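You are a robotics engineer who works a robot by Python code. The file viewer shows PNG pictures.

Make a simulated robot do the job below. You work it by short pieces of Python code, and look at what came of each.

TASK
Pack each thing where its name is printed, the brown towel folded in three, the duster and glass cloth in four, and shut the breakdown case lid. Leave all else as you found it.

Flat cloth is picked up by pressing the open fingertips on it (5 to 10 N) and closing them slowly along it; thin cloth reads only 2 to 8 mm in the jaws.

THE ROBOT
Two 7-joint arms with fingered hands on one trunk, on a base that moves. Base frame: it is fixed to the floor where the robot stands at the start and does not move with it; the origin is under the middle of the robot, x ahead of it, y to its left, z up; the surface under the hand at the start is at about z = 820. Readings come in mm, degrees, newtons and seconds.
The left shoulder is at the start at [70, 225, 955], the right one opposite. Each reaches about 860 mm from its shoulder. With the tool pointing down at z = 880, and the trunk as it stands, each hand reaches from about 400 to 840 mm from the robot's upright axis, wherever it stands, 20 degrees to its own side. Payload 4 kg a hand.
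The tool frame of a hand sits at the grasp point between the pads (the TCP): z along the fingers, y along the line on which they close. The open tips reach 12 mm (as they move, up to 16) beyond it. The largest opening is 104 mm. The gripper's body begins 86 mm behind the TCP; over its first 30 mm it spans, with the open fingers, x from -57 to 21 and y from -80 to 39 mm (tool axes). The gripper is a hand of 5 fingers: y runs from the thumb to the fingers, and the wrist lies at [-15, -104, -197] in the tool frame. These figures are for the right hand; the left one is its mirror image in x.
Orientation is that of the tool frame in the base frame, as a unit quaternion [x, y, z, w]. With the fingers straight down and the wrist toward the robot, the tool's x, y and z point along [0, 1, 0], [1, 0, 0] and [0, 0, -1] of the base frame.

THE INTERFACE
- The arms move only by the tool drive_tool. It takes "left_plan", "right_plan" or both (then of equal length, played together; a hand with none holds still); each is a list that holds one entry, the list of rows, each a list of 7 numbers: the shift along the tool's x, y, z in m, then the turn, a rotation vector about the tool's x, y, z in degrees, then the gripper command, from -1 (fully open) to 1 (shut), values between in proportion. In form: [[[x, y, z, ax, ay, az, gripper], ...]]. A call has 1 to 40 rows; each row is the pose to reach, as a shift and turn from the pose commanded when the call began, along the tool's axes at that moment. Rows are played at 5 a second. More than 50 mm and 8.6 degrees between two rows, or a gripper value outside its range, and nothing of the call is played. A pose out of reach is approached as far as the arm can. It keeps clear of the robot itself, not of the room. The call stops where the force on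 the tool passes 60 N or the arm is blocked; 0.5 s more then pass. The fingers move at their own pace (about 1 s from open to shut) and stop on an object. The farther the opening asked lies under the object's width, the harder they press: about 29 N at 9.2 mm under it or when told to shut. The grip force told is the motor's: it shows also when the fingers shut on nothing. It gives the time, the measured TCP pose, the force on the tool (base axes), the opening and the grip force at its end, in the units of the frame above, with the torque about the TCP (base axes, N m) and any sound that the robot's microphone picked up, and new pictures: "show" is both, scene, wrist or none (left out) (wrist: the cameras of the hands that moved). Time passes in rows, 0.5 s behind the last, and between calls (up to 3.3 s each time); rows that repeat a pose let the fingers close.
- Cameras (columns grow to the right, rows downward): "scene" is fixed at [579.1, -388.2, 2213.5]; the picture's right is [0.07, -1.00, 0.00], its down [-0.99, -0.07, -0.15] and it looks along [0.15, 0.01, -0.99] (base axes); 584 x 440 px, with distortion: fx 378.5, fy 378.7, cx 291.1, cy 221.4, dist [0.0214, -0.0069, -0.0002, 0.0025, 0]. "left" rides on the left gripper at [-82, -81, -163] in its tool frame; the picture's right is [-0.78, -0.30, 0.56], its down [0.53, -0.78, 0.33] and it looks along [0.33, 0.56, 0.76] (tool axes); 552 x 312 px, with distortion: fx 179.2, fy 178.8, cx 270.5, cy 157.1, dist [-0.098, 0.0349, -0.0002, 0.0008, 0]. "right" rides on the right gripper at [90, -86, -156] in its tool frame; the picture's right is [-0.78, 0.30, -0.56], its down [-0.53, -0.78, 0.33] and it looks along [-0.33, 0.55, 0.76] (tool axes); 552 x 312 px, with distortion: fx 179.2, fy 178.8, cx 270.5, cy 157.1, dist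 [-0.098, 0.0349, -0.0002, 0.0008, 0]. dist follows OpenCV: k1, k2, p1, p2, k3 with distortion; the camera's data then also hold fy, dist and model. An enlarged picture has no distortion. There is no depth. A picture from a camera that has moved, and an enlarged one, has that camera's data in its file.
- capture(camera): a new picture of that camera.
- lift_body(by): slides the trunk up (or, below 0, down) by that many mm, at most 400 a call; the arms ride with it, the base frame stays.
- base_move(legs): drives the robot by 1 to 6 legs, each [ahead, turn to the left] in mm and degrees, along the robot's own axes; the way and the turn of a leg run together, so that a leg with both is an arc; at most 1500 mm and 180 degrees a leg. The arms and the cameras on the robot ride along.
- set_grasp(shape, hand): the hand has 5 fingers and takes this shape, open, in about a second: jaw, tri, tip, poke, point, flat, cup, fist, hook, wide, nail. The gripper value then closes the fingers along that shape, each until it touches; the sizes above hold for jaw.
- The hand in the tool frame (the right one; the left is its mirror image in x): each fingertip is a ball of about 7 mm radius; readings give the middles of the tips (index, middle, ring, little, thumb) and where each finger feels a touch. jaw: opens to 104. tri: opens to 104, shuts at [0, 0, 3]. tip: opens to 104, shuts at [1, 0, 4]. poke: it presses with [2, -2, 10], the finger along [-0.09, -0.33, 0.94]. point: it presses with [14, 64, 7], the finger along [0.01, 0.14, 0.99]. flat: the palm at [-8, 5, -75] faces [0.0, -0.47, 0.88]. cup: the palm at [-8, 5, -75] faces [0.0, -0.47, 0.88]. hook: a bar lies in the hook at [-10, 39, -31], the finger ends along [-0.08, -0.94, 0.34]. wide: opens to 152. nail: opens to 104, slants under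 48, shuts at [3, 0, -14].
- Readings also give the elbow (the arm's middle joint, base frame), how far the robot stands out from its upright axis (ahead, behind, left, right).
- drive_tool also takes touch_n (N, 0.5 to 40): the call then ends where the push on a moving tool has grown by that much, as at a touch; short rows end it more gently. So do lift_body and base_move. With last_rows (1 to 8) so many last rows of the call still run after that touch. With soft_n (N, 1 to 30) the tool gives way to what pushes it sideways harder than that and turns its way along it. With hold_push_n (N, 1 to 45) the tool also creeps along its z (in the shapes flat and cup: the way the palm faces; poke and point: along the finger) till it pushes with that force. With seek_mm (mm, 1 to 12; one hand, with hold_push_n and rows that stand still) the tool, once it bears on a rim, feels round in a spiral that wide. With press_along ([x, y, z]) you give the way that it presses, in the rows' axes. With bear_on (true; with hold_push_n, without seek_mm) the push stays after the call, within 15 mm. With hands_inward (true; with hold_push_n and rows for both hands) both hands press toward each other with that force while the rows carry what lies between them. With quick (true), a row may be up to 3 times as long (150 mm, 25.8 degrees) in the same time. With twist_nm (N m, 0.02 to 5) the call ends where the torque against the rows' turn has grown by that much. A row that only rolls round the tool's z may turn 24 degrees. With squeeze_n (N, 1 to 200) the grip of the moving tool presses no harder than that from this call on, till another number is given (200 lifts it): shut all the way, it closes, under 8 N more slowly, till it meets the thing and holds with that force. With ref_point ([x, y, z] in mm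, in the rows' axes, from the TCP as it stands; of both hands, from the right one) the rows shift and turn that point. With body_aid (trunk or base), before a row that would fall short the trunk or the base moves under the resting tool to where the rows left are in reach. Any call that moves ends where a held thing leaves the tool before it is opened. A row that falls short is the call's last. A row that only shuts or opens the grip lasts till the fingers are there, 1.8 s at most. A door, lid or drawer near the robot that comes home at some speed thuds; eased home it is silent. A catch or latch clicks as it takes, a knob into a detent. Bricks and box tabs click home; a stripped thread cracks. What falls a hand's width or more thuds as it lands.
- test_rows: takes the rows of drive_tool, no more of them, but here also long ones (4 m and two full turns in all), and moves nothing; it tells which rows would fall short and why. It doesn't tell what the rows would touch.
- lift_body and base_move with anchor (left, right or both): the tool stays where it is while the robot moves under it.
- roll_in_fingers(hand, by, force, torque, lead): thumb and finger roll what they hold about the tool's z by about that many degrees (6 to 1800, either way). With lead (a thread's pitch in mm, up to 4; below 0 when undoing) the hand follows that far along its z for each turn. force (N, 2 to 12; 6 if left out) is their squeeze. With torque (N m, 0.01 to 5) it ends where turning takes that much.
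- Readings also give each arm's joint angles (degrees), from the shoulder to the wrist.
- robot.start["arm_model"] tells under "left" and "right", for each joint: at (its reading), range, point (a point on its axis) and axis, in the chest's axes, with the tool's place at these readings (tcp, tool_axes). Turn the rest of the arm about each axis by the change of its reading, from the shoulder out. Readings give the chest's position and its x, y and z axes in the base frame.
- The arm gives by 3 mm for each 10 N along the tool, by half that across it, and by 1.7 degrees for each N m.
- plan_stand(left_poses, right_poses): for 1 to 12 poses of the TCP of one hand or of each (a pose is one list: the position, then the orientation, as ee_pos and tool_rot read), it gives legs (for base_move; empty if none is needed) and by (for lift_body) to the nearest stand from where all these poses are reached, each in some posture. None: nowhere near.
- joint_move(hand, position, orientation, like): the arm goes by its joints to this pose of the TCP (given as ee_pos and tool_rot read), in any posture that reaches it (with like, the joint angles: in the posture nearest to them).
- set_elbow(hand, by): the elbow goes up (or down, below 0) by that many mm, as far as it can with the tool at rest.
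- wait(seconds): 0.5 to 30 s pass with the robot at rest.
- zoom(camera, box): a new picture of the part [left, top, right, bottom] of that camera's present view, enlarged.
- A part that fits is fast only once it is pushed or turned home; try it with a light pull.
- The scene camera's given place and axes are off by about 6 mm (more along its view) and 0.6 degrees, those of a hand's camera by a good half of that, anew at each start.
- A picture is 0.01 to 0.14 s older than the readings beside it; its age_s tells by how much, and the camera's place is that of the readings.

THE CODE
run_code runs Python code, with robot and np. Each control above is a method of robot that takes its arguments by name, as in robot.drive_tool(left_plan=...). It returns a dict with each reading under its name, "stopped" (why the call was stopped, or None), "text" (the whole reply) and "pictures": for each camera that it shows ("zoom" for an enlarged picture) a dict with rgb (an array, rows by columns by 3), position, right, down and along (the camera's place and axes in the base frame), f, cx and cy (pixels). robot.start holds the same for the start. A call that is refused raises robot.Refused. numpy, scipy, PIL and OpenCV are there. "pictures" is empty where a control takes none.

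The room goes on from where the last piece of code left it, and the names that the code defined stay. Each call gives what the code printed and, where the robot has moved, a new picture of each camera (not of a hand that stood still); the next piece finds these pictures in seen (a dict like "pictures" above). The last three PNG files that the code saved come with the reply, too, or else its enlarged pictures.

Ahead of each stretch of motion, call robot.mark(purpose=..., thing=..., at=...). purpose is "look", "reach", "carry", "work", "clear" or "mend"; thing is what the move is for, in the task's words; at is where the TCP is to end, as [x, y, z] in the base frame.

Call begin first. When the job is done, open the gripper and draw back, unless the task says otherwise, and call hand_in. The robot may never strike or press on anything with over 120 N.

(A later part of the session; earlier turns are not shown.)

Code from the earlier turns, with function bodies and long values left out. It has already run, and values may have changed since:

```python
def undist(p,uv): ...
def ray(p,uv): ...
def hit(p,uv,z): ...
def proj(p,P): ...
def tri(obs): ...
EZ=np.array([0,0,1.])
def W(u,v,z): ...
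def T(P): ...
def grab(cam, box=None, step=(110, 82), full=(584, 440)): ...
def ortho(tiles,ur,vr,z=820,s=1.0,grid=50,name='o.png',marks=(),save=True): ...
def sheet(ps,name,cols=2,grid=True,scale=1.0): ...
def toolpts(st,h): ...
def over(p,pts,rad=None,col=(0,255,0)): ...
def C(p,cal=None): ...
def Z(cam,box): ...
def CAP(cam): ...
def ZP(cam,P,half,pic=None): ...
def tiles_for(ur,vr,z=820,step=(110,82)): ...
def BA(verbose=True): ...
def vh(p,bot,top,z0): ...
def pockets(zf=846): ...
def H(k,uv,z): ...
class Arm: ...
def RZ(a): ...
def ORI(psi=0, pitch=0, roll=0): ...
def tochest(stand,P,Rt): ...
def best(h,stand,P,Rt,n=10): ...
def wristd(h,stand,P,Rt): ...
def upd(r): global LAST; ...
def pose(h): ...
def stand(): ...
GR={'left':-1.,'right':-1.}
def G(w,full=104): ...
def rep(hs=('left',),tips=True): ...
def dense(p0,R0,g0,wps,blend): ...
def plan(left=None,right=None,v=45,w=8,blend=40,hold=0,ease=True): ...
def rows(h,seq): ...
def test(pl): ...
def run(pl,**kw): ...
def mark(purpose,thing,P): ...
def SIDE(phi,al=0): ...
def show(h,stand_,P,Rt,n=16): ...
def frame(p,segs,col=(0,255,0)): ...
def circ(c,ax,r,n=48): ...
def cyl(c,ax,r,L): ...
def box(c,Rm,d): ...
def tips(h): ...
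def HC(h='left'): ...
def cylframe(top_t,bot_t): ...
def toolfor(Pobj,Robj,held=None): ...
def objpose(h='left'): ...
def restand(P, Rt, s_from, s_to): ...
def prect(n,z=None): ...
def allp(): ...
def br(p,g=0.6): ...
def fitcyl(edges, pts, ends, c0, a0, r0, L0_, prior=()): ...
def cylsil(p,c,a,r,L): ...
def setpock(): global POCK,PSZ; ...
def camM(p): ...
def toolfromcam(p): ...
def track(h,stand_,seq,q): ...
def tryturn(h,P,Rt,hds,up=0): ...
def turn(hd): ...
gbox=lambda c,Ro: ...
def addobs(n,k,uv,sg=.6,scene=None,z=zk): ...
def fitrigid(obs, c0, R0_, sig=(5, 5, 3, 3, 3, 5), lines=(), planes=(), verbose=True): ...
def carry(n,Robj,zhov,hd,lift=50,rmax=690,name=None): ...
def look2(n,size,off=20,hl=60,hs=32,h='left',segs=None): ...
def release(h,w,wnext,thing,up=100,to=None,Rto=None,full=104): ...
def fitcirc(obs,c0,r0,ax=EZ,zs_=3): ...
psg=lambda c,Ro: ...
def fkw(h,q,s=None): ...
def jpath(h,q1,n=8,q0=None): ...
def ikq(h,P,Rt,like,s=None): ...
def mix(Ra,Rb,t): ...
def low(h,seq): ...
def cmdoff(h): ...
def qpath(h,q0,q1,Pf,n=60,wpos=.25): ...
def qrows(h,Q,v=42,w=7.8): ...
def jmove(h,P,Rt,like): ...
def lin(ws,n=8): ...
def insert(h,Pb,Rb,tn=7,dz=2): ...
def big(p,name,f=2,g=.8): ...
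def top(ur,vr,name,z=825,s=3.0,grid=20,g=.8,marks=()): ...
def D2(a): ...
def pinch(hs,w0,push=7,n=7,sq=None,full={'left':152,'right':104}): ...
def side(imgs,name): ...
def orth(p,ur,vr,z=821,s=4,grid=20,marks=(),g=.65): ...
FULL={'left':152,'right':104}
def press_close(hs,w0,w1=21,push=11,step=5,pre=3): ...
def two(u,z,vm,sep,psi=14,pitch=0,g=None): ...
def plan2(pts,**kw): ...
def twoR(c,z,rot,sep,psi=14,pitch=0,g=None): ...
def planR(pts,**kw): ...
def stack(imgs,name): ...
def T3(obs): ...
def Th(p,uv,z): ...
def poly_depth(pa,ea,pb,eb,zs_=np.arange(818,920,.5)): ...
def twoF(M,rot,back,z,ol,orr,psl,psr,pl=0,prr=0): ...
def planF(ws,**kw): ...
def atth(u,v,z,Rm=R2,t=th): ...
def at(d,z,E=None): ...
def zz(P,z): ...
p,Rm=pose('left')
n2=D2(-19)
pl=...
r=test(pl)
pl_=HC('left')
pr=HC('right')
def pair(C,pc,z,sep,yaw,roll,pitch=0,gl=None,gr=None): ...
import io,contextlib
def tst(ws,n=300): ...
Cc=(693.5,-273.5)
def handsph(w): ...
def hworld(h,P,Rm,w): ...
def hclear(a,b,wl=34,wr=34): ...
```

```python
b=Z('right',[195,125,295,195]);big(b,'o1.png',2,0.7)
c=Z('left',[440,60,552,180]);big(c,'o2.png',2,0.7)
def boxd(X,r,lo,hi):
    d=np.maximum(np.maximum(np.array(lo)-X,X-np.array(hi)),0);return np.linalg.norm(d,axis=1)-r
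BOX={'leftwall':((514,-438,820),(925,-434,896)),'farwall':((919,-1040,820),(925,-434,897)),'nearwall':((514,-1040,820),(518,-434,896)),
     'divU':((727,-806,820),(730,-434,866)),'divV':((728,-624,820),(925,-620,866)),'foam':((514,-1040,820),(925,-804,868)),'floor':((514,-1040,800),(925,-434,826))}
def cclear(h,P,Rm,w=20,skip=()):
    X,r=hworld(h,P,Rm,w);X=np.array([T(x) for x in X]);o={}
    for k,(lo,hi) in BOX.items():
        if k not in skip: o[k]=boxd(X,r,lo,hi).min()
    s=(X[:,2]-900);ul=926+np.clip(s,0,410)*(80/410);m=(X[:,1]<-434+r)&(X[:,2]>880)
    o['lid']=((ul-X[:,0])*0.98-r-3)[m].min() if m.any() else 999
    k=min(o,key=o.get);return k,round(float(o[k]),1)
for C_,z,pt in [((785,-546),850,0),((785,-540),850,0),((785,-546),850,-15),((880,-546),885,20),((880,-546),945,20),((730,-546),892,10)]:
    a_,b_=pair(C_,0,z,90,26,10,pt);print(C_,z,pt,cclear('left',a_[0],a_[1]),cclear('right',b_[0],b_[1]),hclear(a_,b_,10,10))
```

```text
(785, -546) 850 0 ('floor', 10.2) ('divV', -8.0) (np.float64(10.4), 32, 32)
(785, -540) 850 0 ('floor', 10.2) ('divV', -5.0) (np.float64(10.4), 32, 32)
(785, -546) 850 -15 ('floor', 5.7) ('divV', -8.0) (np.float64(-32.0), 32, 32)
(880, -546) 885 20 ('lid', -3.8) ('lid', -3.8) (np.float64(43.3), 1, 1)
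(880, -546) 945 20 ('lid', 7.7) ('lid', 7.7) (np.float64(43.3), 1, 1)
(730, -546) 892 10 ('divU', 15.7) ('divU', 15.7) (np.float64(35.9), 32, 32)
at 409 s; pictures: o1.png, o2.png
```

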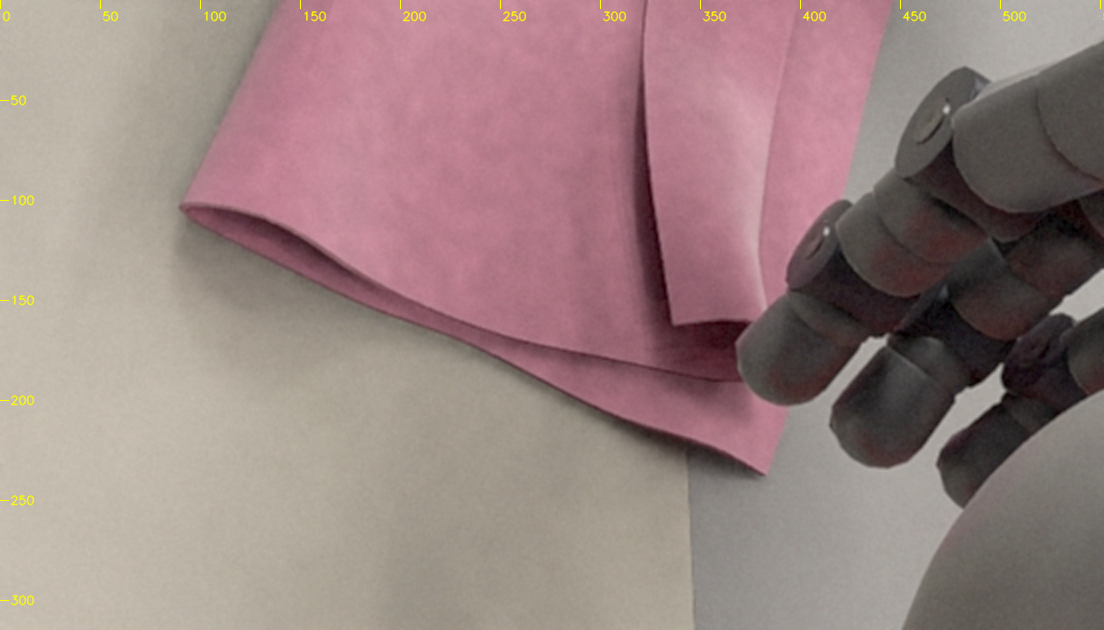

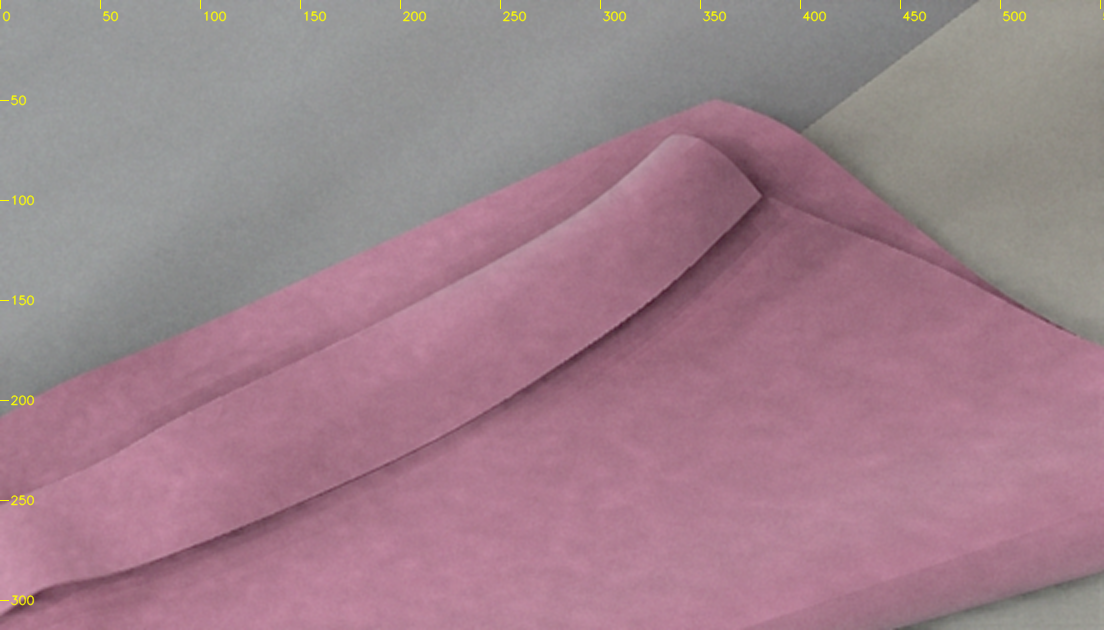

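```python
print('Kc',T3([(b,(91,104)),(CAP('left'),(552,135))]) if False else Th(b,(91,104),829),'Kb',Th(b,(383,237),822),'cuff tip',T3([(c,(380,98)),(b,(337,162))]))
for yaw,roll,pt,sep in [(26,10,6,85),(22,12,8,85),(20,12,10,85),(28,8,8,85),(30,6,6,85),(24,10,10,85)]:
    a_,b_=pair(Cc,72,834,sep,yaw,roll,pt)
    X,r=hworld('right',b_[0],b_[1],36);low_=X[:,2]-r
    print(yaw,roll,pt,sep,hclear(a_,b_,30,38),'bottoms idx,mid,ring,little,thumb',np.round(low_[[0,4,8,12,16]]-834,1))
```

```text
Kc [ 633.1 -271.7  829. ] Kb [ 747.1 -302.5  822. ] cuff tip (array([ 721.3, -278.8,  832.1]), array([0.1, 0.1]))
26 10 6 85 (np.float64(21.0), 32, 32) bottoms idx,mid,ring,little,thumb [ -8.2 -11.1 -10.1  -1.  -13.7]
22 12 8 85 (np.float64(20.0), 32, 32) bottoms idx,mid,ring,little,thumb [ -7.  -10.5 -10.1  -1.6 -14.5]
20 12 10 85 (np.float64(15.2), 32, 32) bottoms idx,mid,ring,little,thumb [ -6.1  -9.6  -9.2  -0.7 -15.4]
28 8 8 85 (np.float64(18.6), 2, 2) bottoms idx,mid,ring,little,thumb [ -7.5  -9.8  -8.2   1.5 -14.6]
30 6 6 85 (np.float64(12.7), 2, 2) bottoms idx,mid,ring,little,thumb [ -8.6 -10.4  -8.2   2.1 -13.7]
24 10 10 85 (np.float64(21.7), 32, 32) bottoms idx,mid,ring,little,thumb [ -6.3  -9.2  -8.3   0.8 -15.4]
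at 409 s; pictures: none, as the robot has not moved
```

```python
def ne(K,pc,n,e,z): return W(K[0],K[1],z)+D2(pc-90)*n+D2(pc)*e
def pathclear(pl,wl=34,wr=34):
    return min((hclear(a,b,wl,wr)[0],i) for i,(a,b) in enumerate(zip(pl['left'],pl['right'])))
Kc=(633,-271.7);pc=73
RL=ORI(pc-26,5,-8);RR=ORI(pc+26,5,8)
PL=ne(Kc,pc,20,12.5,0);PR=ne(Kc,pc,104,19,0)
mark('reach','duster',zz(PR,834))
pl=plan(left=[(W(640,-170,905),ORI(28,4,-5),G(30,152)),(zz(PL,872),RL,G(30,152)),(zz(PL,838),RL,G(30,152))],
        right=[(W(745,-305,900),ORI(92,4,6),G(38)),(zz(PR,872),RR,G(38)),(zz(PR,838),RR,G(38))],v=[40,30,16],blend=12)
print(pathclear(pl))
r=test(pl)
assert 'every row' in r['text'] and pathclear(pl)[0]>3
run(pl)
rep(['left','right'],True)
a=Z('left',[200,90,400,260]);b=Z('right',[150,90,350,260])
big(a,'o1.png',2,0.6);big(b,'o2.png',2,0.6)
```

```text
(np.float64(6.8), 9)
12 rows: every row is in reach
left fingertips at the last pose, as now bent (base frame): [[626.0, -358.0, 837.0], [616.0, -345.0, 835.0], [607.0, -331.0, 837.0], [597.0, -317.0, 846.0], [584.0, -383.0, 833.0]]
right fingertips at the last pose, as now bent (base frame): [[675.0, -375.0, 837.0], [692.0, -375.0, 835.0], [709.0, -375.0, 836.0], [726.0, -373.0, 846.0], [682.0, -423.0, 833.0]]
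t 412.1 stopped: None stand [161.0, -278.2, 17.9, 1185.6]
left uvz [ 654.7 -265.4  838. ] psi 47.0 z [0.16, -0.03, -0.99] F [ 0.9 -1.6 -0.3] w 31.3 gf 0.0 q [58, -10, -88, 84, 16, -107, 116] elb [441.0, -31.0, 1014.0]
   tips [[-6.1, 22.1, 5.2], [10.5, 22.1, 5.0], [27.0, 22.0, 0.2], [42.8, 25.2, -11.9], [-0.2, -22.7, 2.4]]
right uvz [ 737.6 -283.9  838.6] psi 99.0 z [-0.16, 0.06, -0.99] F [0.3 0.6 0.6] w 37.5 gf 0.0 q [80, 44, -103, 74, 134, -54, -71] elb [596.0, -602.0, 1136.0]
   tips [[5.7, 25.5, 4.0], [-11.5, 25.6, 4.0], [-28.0, 25.6, 0.8], [-42.9, 28.4, -12.2], [-0.8, -25.5, 2.5]]
    left joints allow a turn about the tool's z of [110.0, -30.0]
    right joints allow a turn about the tool's z of [40.0, -110.0]
at 412 s; pictures: scene, right, left, o1.png, o2.png
```

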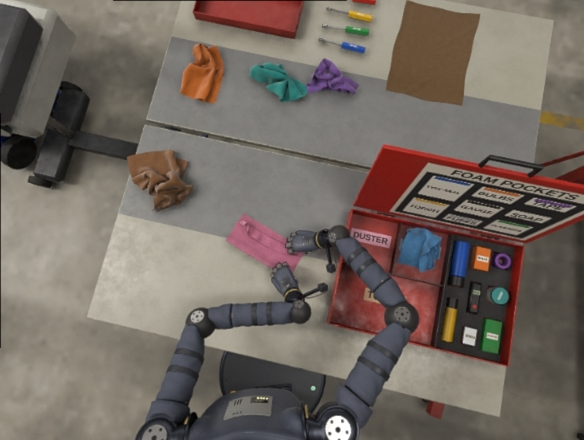

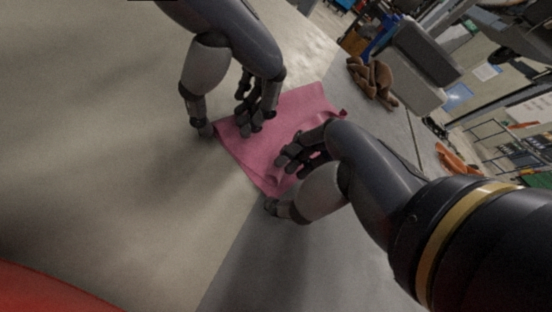

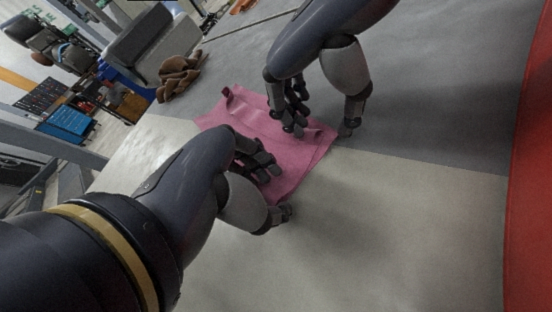

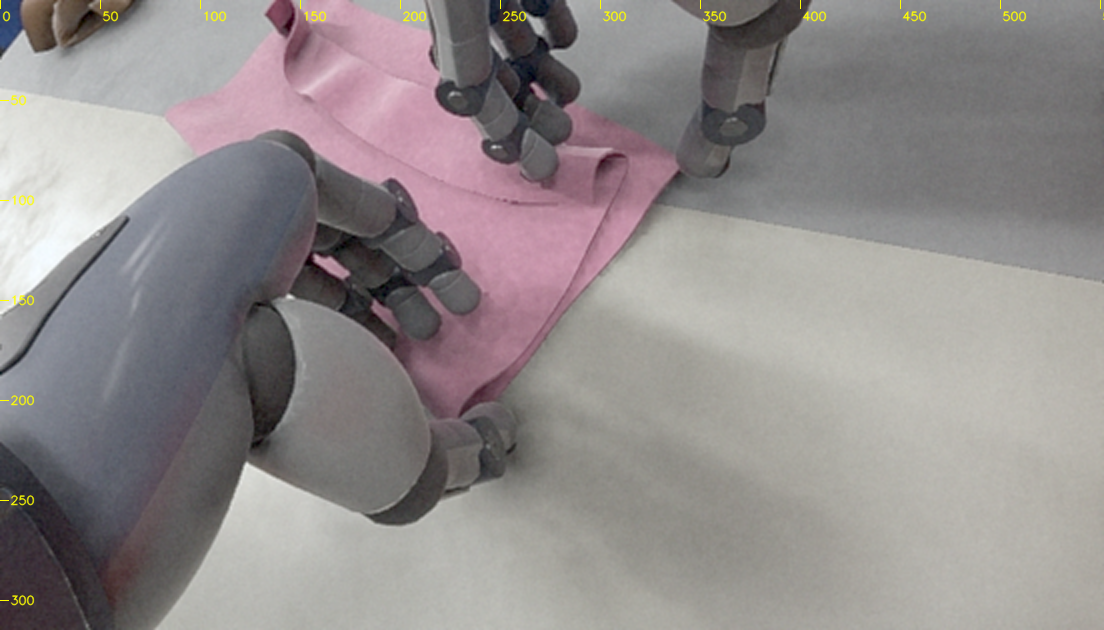

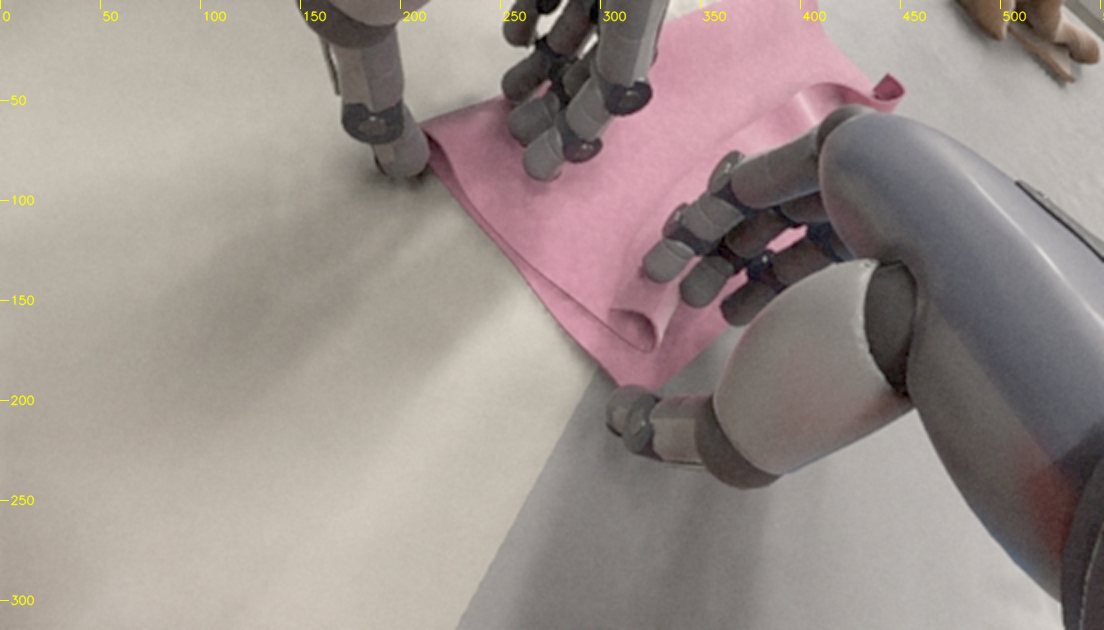

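```python
def press_close2(w0,w1,push=8,n=5,pre=3):
    pl={}
    for h in w0:
        p,Rm=pose(h);pl[h]=[(p,Rm,G(w0[h],FULL[h]))]*pre+[(p,Rm,G(w0[h]+(w1[h]-w0[h])*i/n,FULL[h])) for i in range(1,n+1)]
    return run(pl,hold_push_n=push)
def shut_rise(hs,ups=(1,3,7,12,24,40),ws=(10,4),sq=12,dv=np.zeros(3)):
    pl={}
    for h in hs:
        p,Rm=pose(h);pl[h]=[(p+EZ*u_+dv*max(0,u_-12)/max(1,ups[-1]-12),Rm,G(ws[i],FULL[h]) if i<len(ws) else 1.0) for i,u_ in enumerate(ups)]
    return run(pl,squeeze_n=sq)
r=press_close2({'left':30,'right':38},{'left':15,'right':16},push=8,n=5)
rep(['left','right'],True)
a=Z('left',[220,90,380,240]);b=Z('right',[170,90,330,240])
mark('carry','duster',pose('right')[0]+EZ*45)
shut_rise(['left','right'],ups=(1,3,7,12,24,40,50),sq=13)
rep(['left','right'],True)
a2=Z('left',[220,90,380,240]);b2=Z('right',[170,90,330,240])
sheet([a,b,a2,b2],'o1.png',cols=2)
big(a2,'o2.png',2,0.6);big(b2,'o3.png',2,0.6)
```

```text
t 414.8 stopped: None stand [159.6, -278.2, 17.9, 1185.6]
left uvz [ 656.9 -265.   831.6] psi 46.9 z [0.16, -0.03, -0.99] F [ 3.5 -0.3  8.2] w 14.3 gf 3.8 q [57, -10, -88, 82, 16, -106, 116] elb [439.0, -32.0, 1012.0]
   tips [[-5.3, 9.9, 2.7], [11.4, 12.7, 2.5], [27.5, 8.7, 0.2], [42.5, 11.4, -11.8], [-1.8, -5.6, -0.7]]
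right uvz [ 734.5 -281.8  831.7] psi 99.0 z [-0.16, 0.07, -0.99] F [-0.9  0.9  7. ] w 17.4 gf 8.1 q [78, 44, -102, 74, 134, -53, -71] elb [595.0, -601.0, 1130.0]
   tips [[6.1, 13.3, 2.7], [-11.4, 13.1, 3.5], [-27.7, 12.3, 0.3], [-41.3, 13.2, -12.1], [0.6, -5.8, -0.4]]
    left_mean force [1.55, -0.66, 6.2]
    right_mean force [-0.15, 0.72, 5.9]
    left joints allow a turn about the tool's z of [110.0, -20.0]
    right joints allow a turn about the tool's z of [40.0, -110.0]
t 417.1 stopped: None stand [161.1, -278.5, 17.9, 1184.6]
left uvz [ 656.8 -266.   877.3] psi 46.9 z [0.15, -0.03, -0.99] F [ 0.8 -0.5 -0.9] w 7.8 gf 12.9 q [65, -10, -88, 86, 24, -110, 118] elb [458.0, -27.0, 1048.0]
   tips [[-5.3, 9.3, 2.6], [11.2, 8.8, 3.0], [27.6, 6.9, 0.1], [42.0, 6.8, -12.0], [0.2, -5.3, 1.1]]
right uvz [ 735.7 -283.6  877.5] psi 99.0 z [-0.16, 0.06, -0.99] F [ 0.4 -0.  -0.4] w 6.5 gf 5.7 q [84, 46, -102, 78, 133, -56, -66] elb [594.0, -612.0, 1154.0]
   tips [[5.8, 10.1, 4.4], [-11.5, 9.3, 3.4], [-28.0, 4.8, 0.2], [-42.5, 6.4, -12.6], [0.8, -6.3, 1.9]]
    left joints allow a turn about the tool's z of [110.0, -30.0]
    right joints allow a turn about the tool's z of [40.0, -120.0]
at 417 s; pictures: scene, right, left, o1.png, o2.png, o3.png
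```

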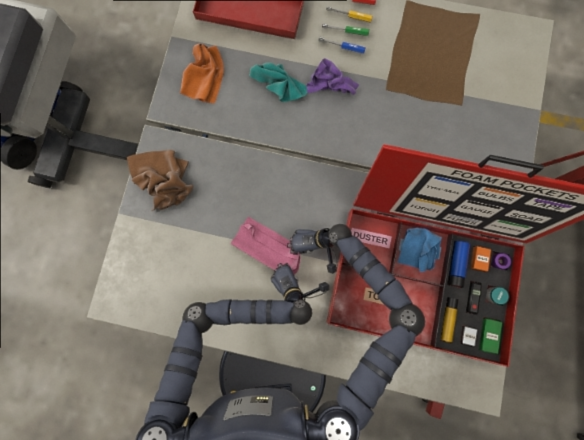

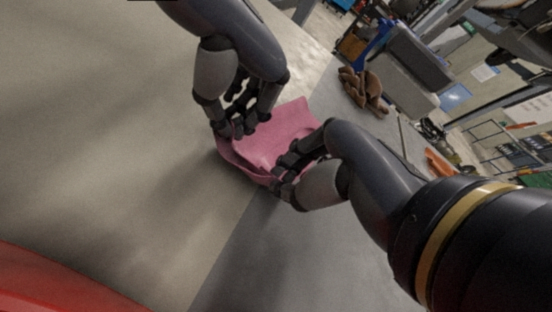

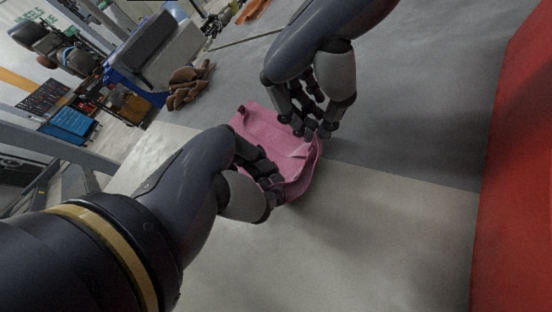

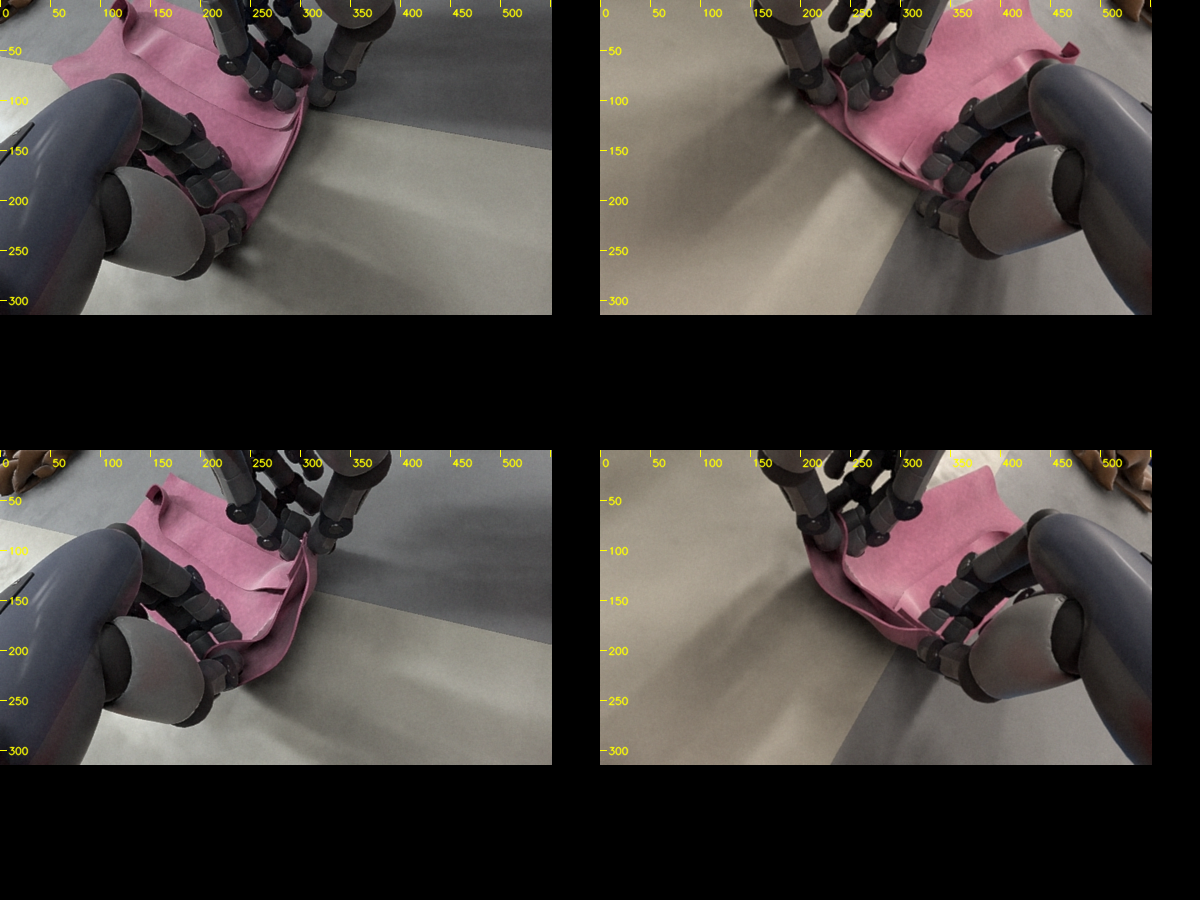

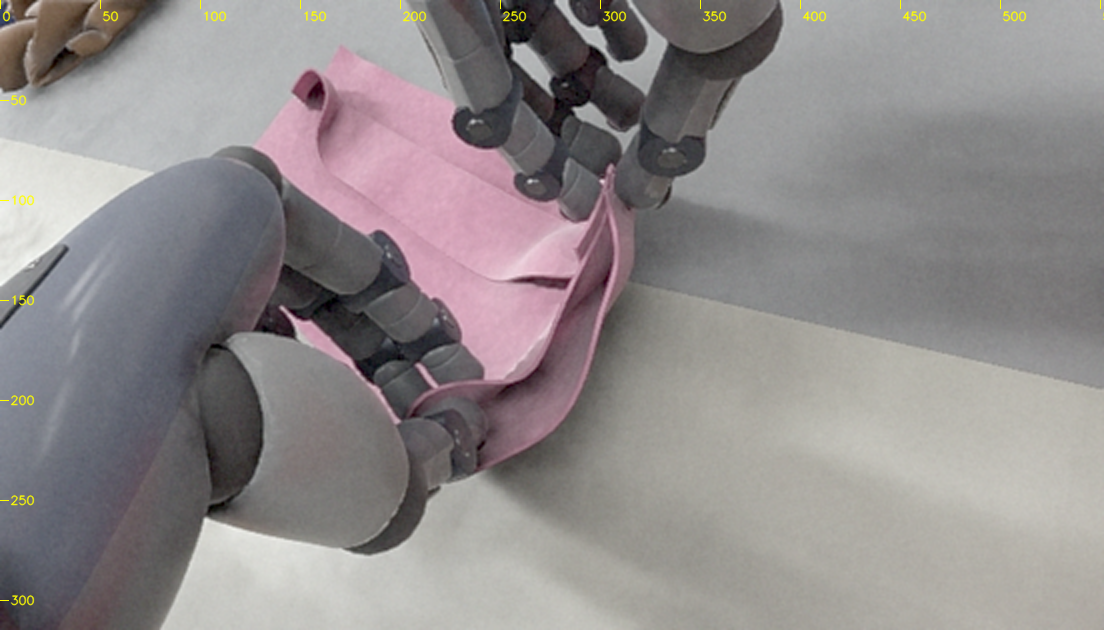

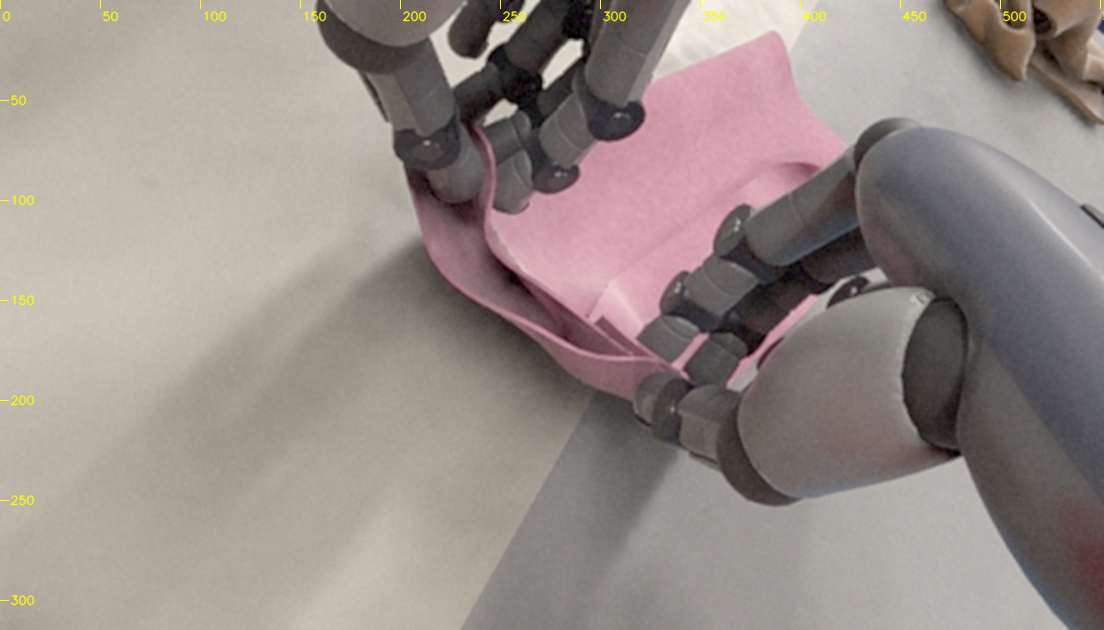

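```python
pL=T(pose('left')[0]);pR=T(pose('right')[0]);C0=(pL+pR)[:2]/2;print(C0,np.linalg.norm(pL-pR),np.degrees(np.arctan2(*(pL-pR)[1::-1]))-90)
ws=[pair((708,-235),70,985,84,26,8,8),pair((700,-255),48,1085,86,26,8,10),pair((690,-270),28,1125,86,26,8,10)]
mark('carry','duster',ws[-1][1][0])
pl=planF(ws,v=30,blend=30)
print(pathclear(pl,8,8))
r=test(pl)
assert 'every row' in r['text'] and pathclear(pl,8,8)[0]>3
run(pl,squeeze_n=14)
rep(['left','right'],True)
a=Z('left',[190,60,430,280]);b=Z('right',[120,60,360,280])
big(a,'o1.png',2,0.6);big(b,'o2.png',2,0.6)
sc=ZP('scene',W(690,-270,1000),55);big(sc,'o3.png',2,0.8)
```

```text
[ 696.3 -274.8] 80.85221085412577 77.36699731482375
(np.float64(5.2), 0)
12 rows: every row is in reach
left fingertips at the last pose, as now bent (base frame): [[631.0, -344.0, 1125.0], [633.0, -328.0, 1123.0], [632.0, -312.0, 1123.0], [634.0, -295.0, 1133.0], [618.0, -337.0, 1124.0]]
right fingertips at the last pose, as now bent (base frame): [[653.0, -406.0, 1124.0], [664.0, -419.0, 1122.0], [674.0, -434.0, 1122.0], [685.0, -446.0, 1132.0], [645.0, -421.0, 1122.0]]
t 420.1 stopped: None stand [160.8, -278.7, 17.9, 1184.6]
left uvz [ 669.  -232.8 1125.2] psi 2.1 z [0.18, -0.13, -0.98] F [ 1.6 -1.3  1.4] w 5.3 gf 14.2 q [102, 12, -82, 106, 59, -81, 83] elb [448.0, 101.0, 1256.0]
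   tips [[-4.9, 8.7, 4.2], [11.1, 9.1, 2.5], [26.9, 3.6, -0.8], [42.0, 5.6, -12.3], [0.2, -5.3, 1.1]]
right uvz [ 709.2 -307.9 1125. ] psi 54.2 z [-0.01, 0.22, -0.97] F [-0.4  1.9 -0.3] w 3.4 gf 6.7 q [125, 66, -111, 114, 106, -47, 12] elb [509.0, -711.0, 1265.0]
   tips [[6.0, 8.9, 3.9], [-10.6, 9.5, 3.7], [-28.2, 3.3, 0.2], [-43.0, 4.9, -12.1], [-0.2, -5.5, 2.5]]
    left joints allow a turn about the tool's z of [180.0, -110.0]
    right joints allow a turn about the tool's z of [180.0, -170.0]
at 422 s; pictures: scene, right, left, o1.png, o2.png, o3.png
```

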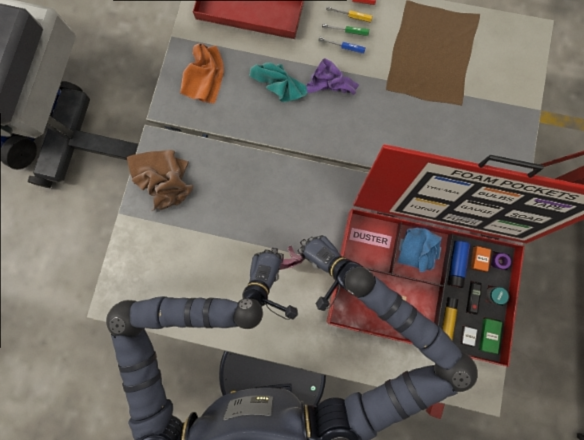

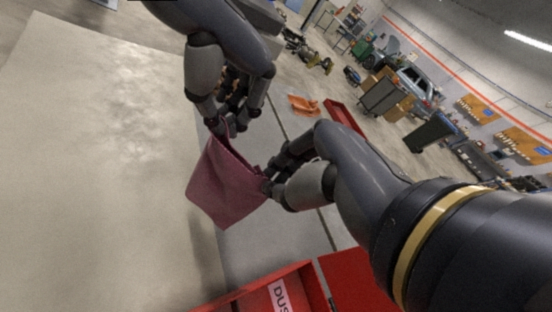

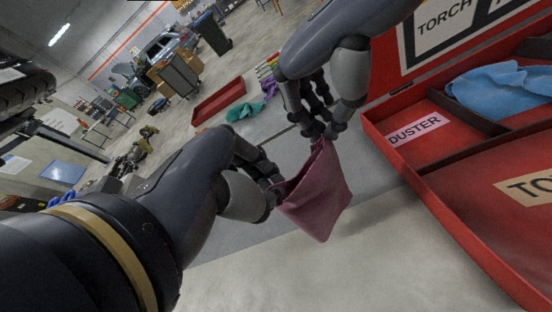

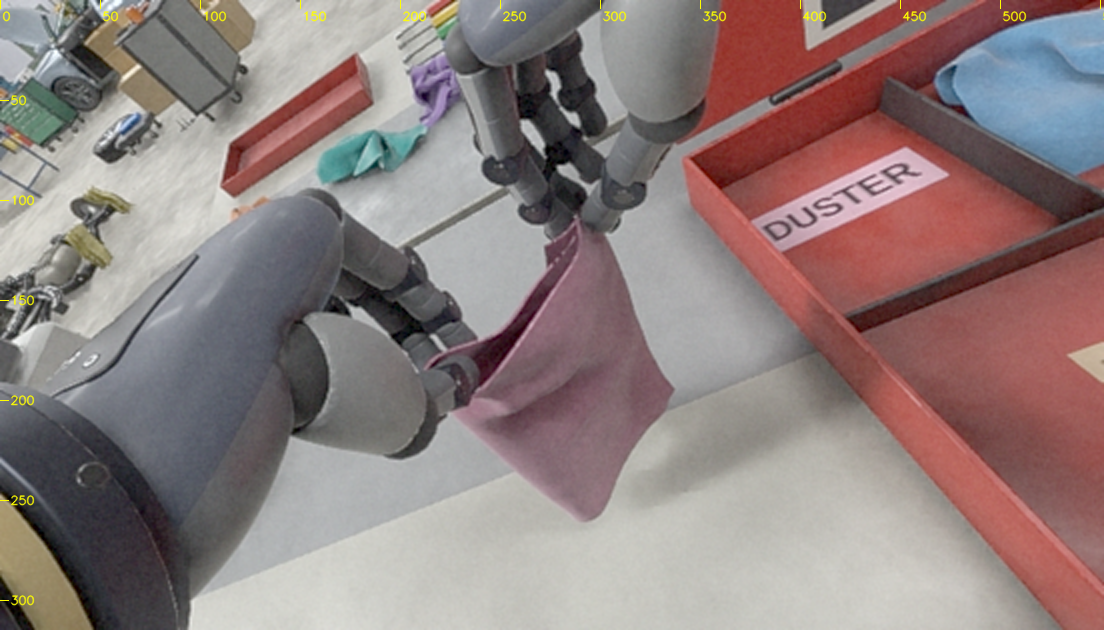

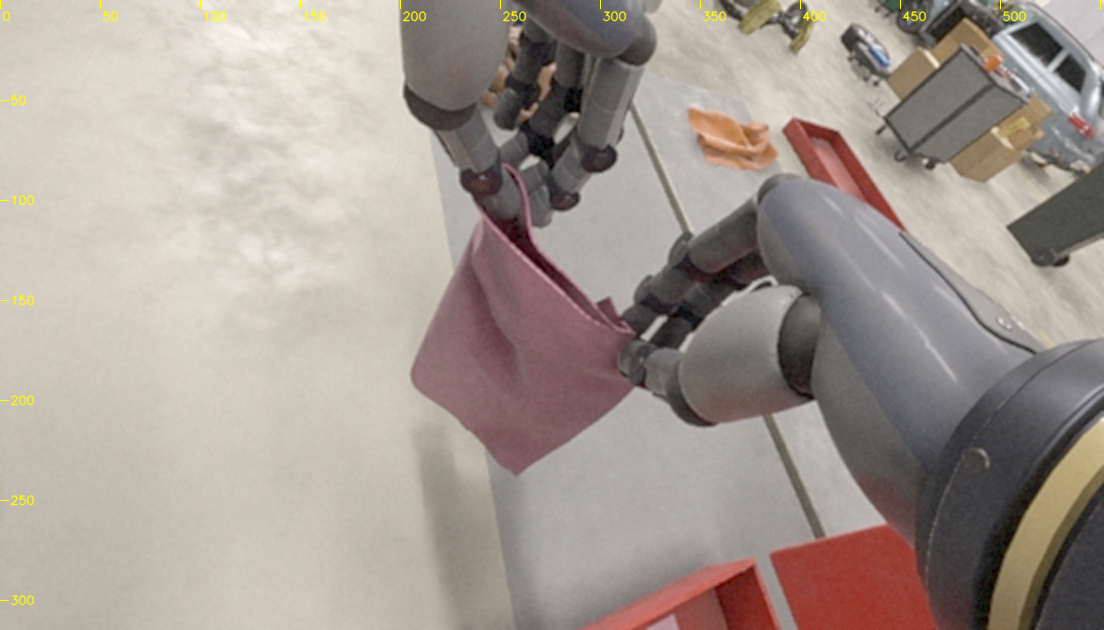

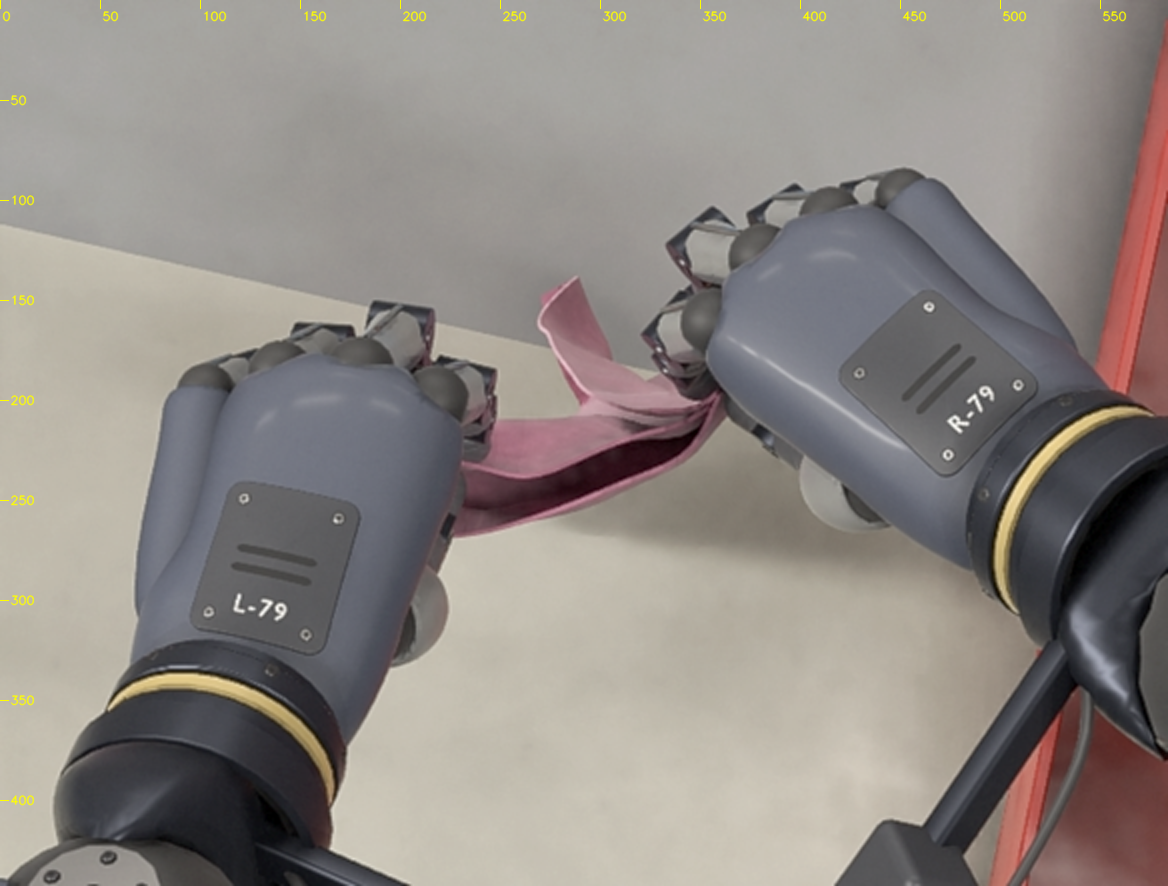

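```python
a=Z('left',[295,125,345,185]);b=Z('right',[240,150,295,205]);sc=ZP('scene',W(705,-285,1060),24)
big(a,'o1.png',2,0.55);big(b,'o2.png',2,0.55);big(sc,'o3.png',2,0.7)
rep(['left','right'],True)
```

```text
t 420.1 stopped: None stand [160.8, -278.7, 17.9, 1184.6]
left uvz [ 669.  -232.8 1125.2] psi 2.1 z [0.18, -0.13, -0.98] F [ 1.6 -1.3  1.4] w 5.3 gf 14.2 q [102, 12, -82, 106, 59, -81, 83] elb [448.0, 101.0, 1256.0]
   tips [[-4.9, 8.7, 4.2], [11.1, 9.1, 2.5], [26.9, 3.6, -0.8], [42.0, 5.6, -12.3], [0.2, -5.3, 1.1]]
right uvz [ 709.2 -307.9 1125. ] psi 54.2 z [-0.01, 0.22, -0.97] F [-0.4  1.9 -0.3] w 3.4 gf 6.7 q [125, 66, -111, 114, 106, -47, 12] elb [509.0, -711.0, 1265.0]
   tips [[6.0, 8.9, 3.9], [-10.6, 9.5, 3.7], [-28.2, 3.3, 0.2], [-43.0, 4.9, -12.1], [-0.2, -5.5, 2.5]]
    left joints allow a turn about the tool's z of [180.0, -110.0]
    right joints allow a turn about the tool's z of [180.0, -170.0]
at 422 s; pictures: o1.png, o2.png, o3.png
```

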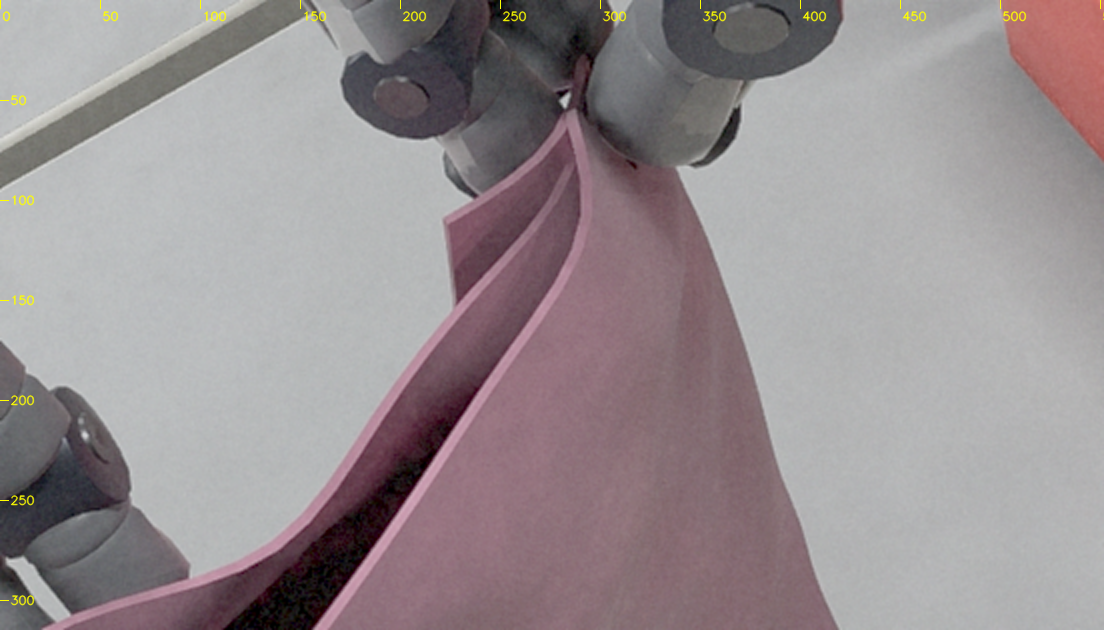

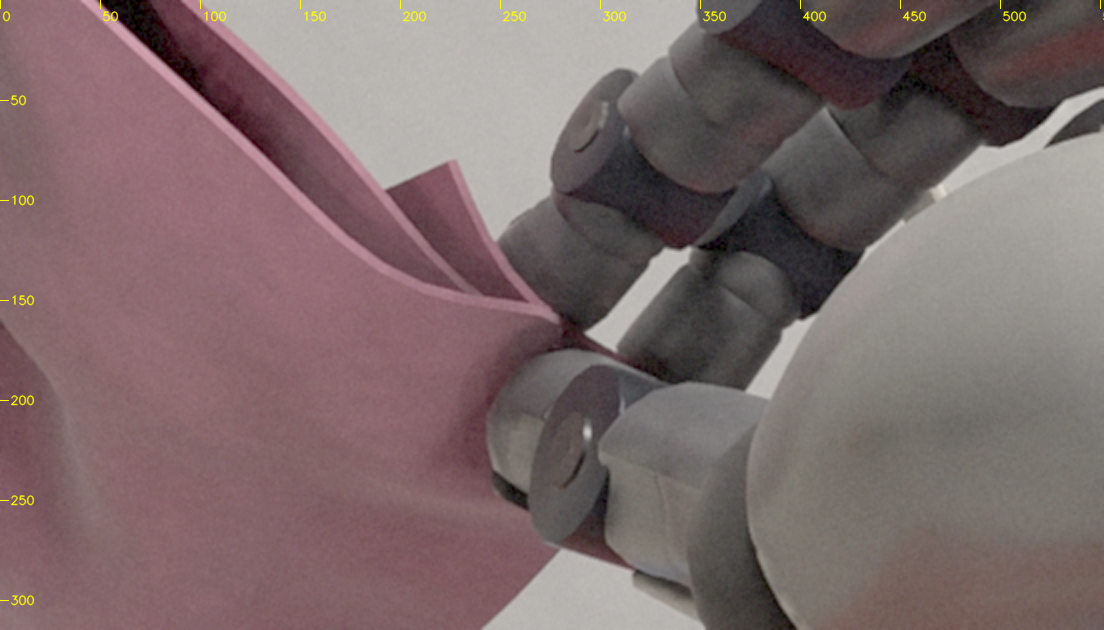

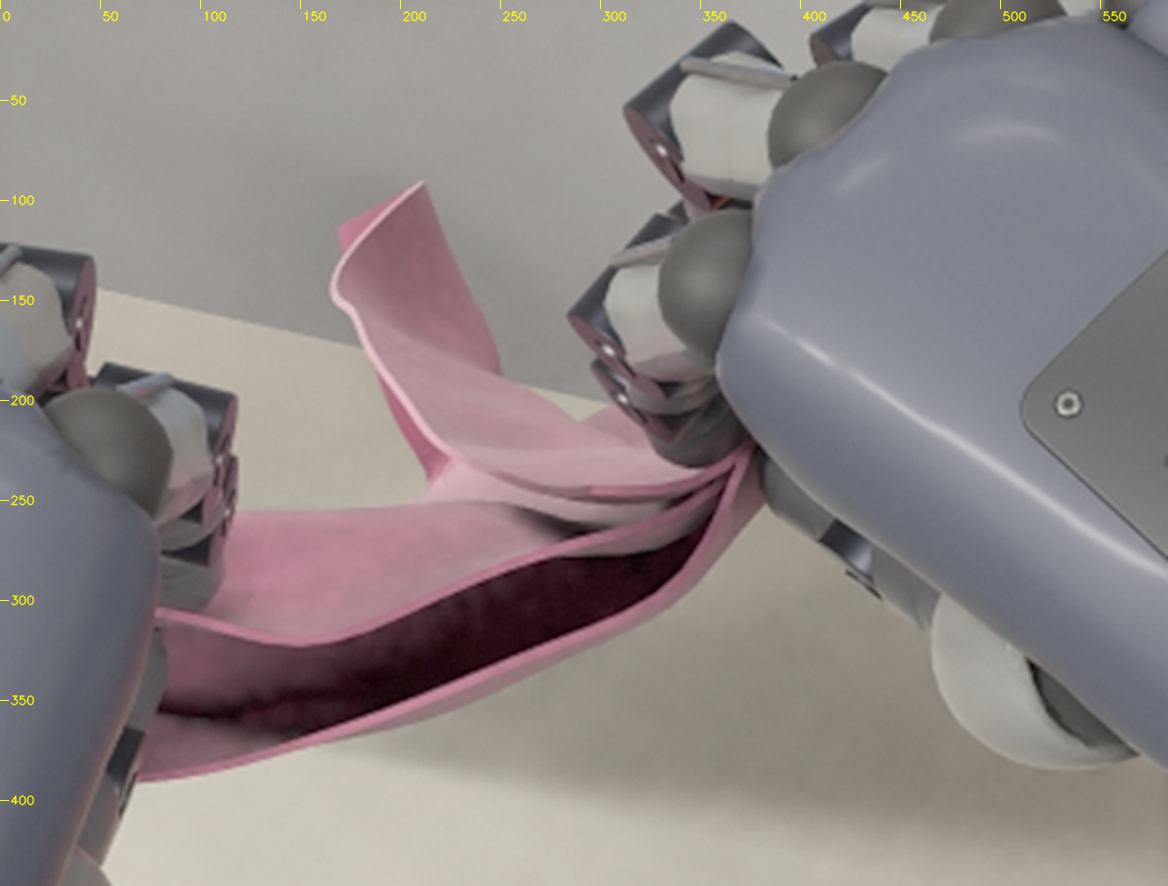

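```python
a=Z('left',[190,60,430,280]);b=Z('right',[120,60,360,280])
print(T3([(a,(293,260)),(b,(207,188))]),T3([(a,(336,195)),(b,(258,237))]))
def pairS(C,pc,z,sep,yaw,roll,pitch,hd):
    # pose as it would be seen from the present stand if the base had heading hd
    s=stand();d=np.radians(s[2]-hd);c=np.array(s[:2]);Rz=np.array([[np.cos(d),-np.sin(d)],[np.sin(d),np.cos(d)]])
    return pair(c+Rz@(np.array(C,float)-c),pc+s[2]-hd,z,sep,yaw,roll,pitch)
path=[((593,-583),-8,1180,10),((575,-705),-8,1150,10),((575,-705),-8,1080,10),((590,-655),-6,1060,10),((660,-595),-4,985,10),((735,-548),0,900,10),((865,-542),0,888,22),((875,-542),0,955,22),((830,-542),0,935,10),((775,-542),0,865,2)]
for hd in (-12,-20):
    print(hd);tst([pairS(C,pc,z,86,26,8,pt,hd) for C,pc,z,pt in path],700)
for C,pc,z,pt in path:
    a_,b_=pair(C,pc,z,86,26,8,pt);print(C,z,cclear('left',a_[0],a_[1],8),cclear('right',b_[0],b_[1],8),hclear(a_,b_,8,8)[0])
```

```text
(array([ 668.1, -206.5,  850.7]), array([6.1, 6.1])) (array([ 721.1, -313.3,  897.4]), array([6.1, 6.1]))
-12
    every row is in reach | 
-20
    every row is in reach | 
(593, -583) 1180 ('nearwall', 280.0) ('nearwall', 277.0) 20.6
(575, -705) 1150 ('nearwall', 246.6) ('nearwall', 244.2) 20.6
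(575, -705) 1080 ('nearwall', 178.8) ('nearwall', 175.4) 20.6
(590, -655) 1060 ('nearwall', 164.4) ('nearwall', 160.8) 20.6
(660, -595) 985 ('divU', 115.7) ('divU', 118.7) 20.6
(735, -548) 900 ('divU', 21.1) ('divU', 21.1) 20.6
(865, -542) 888 ('leftwall', 17.2) ('farwall', 18.0) 39.9
(875, -542) 955 ('lid', 21.2) ('lid', 21.2) 39.9
(830, -542) 935 ('leftwall', 45.6) ('lid', 54.4) 20.6
(775, -542) 865 ('leftwall', 18.4) ('divV', -2.7) 0.7
at 422 s; pictures: scene, 1008_zoom.png, 1009_zoom.png
```

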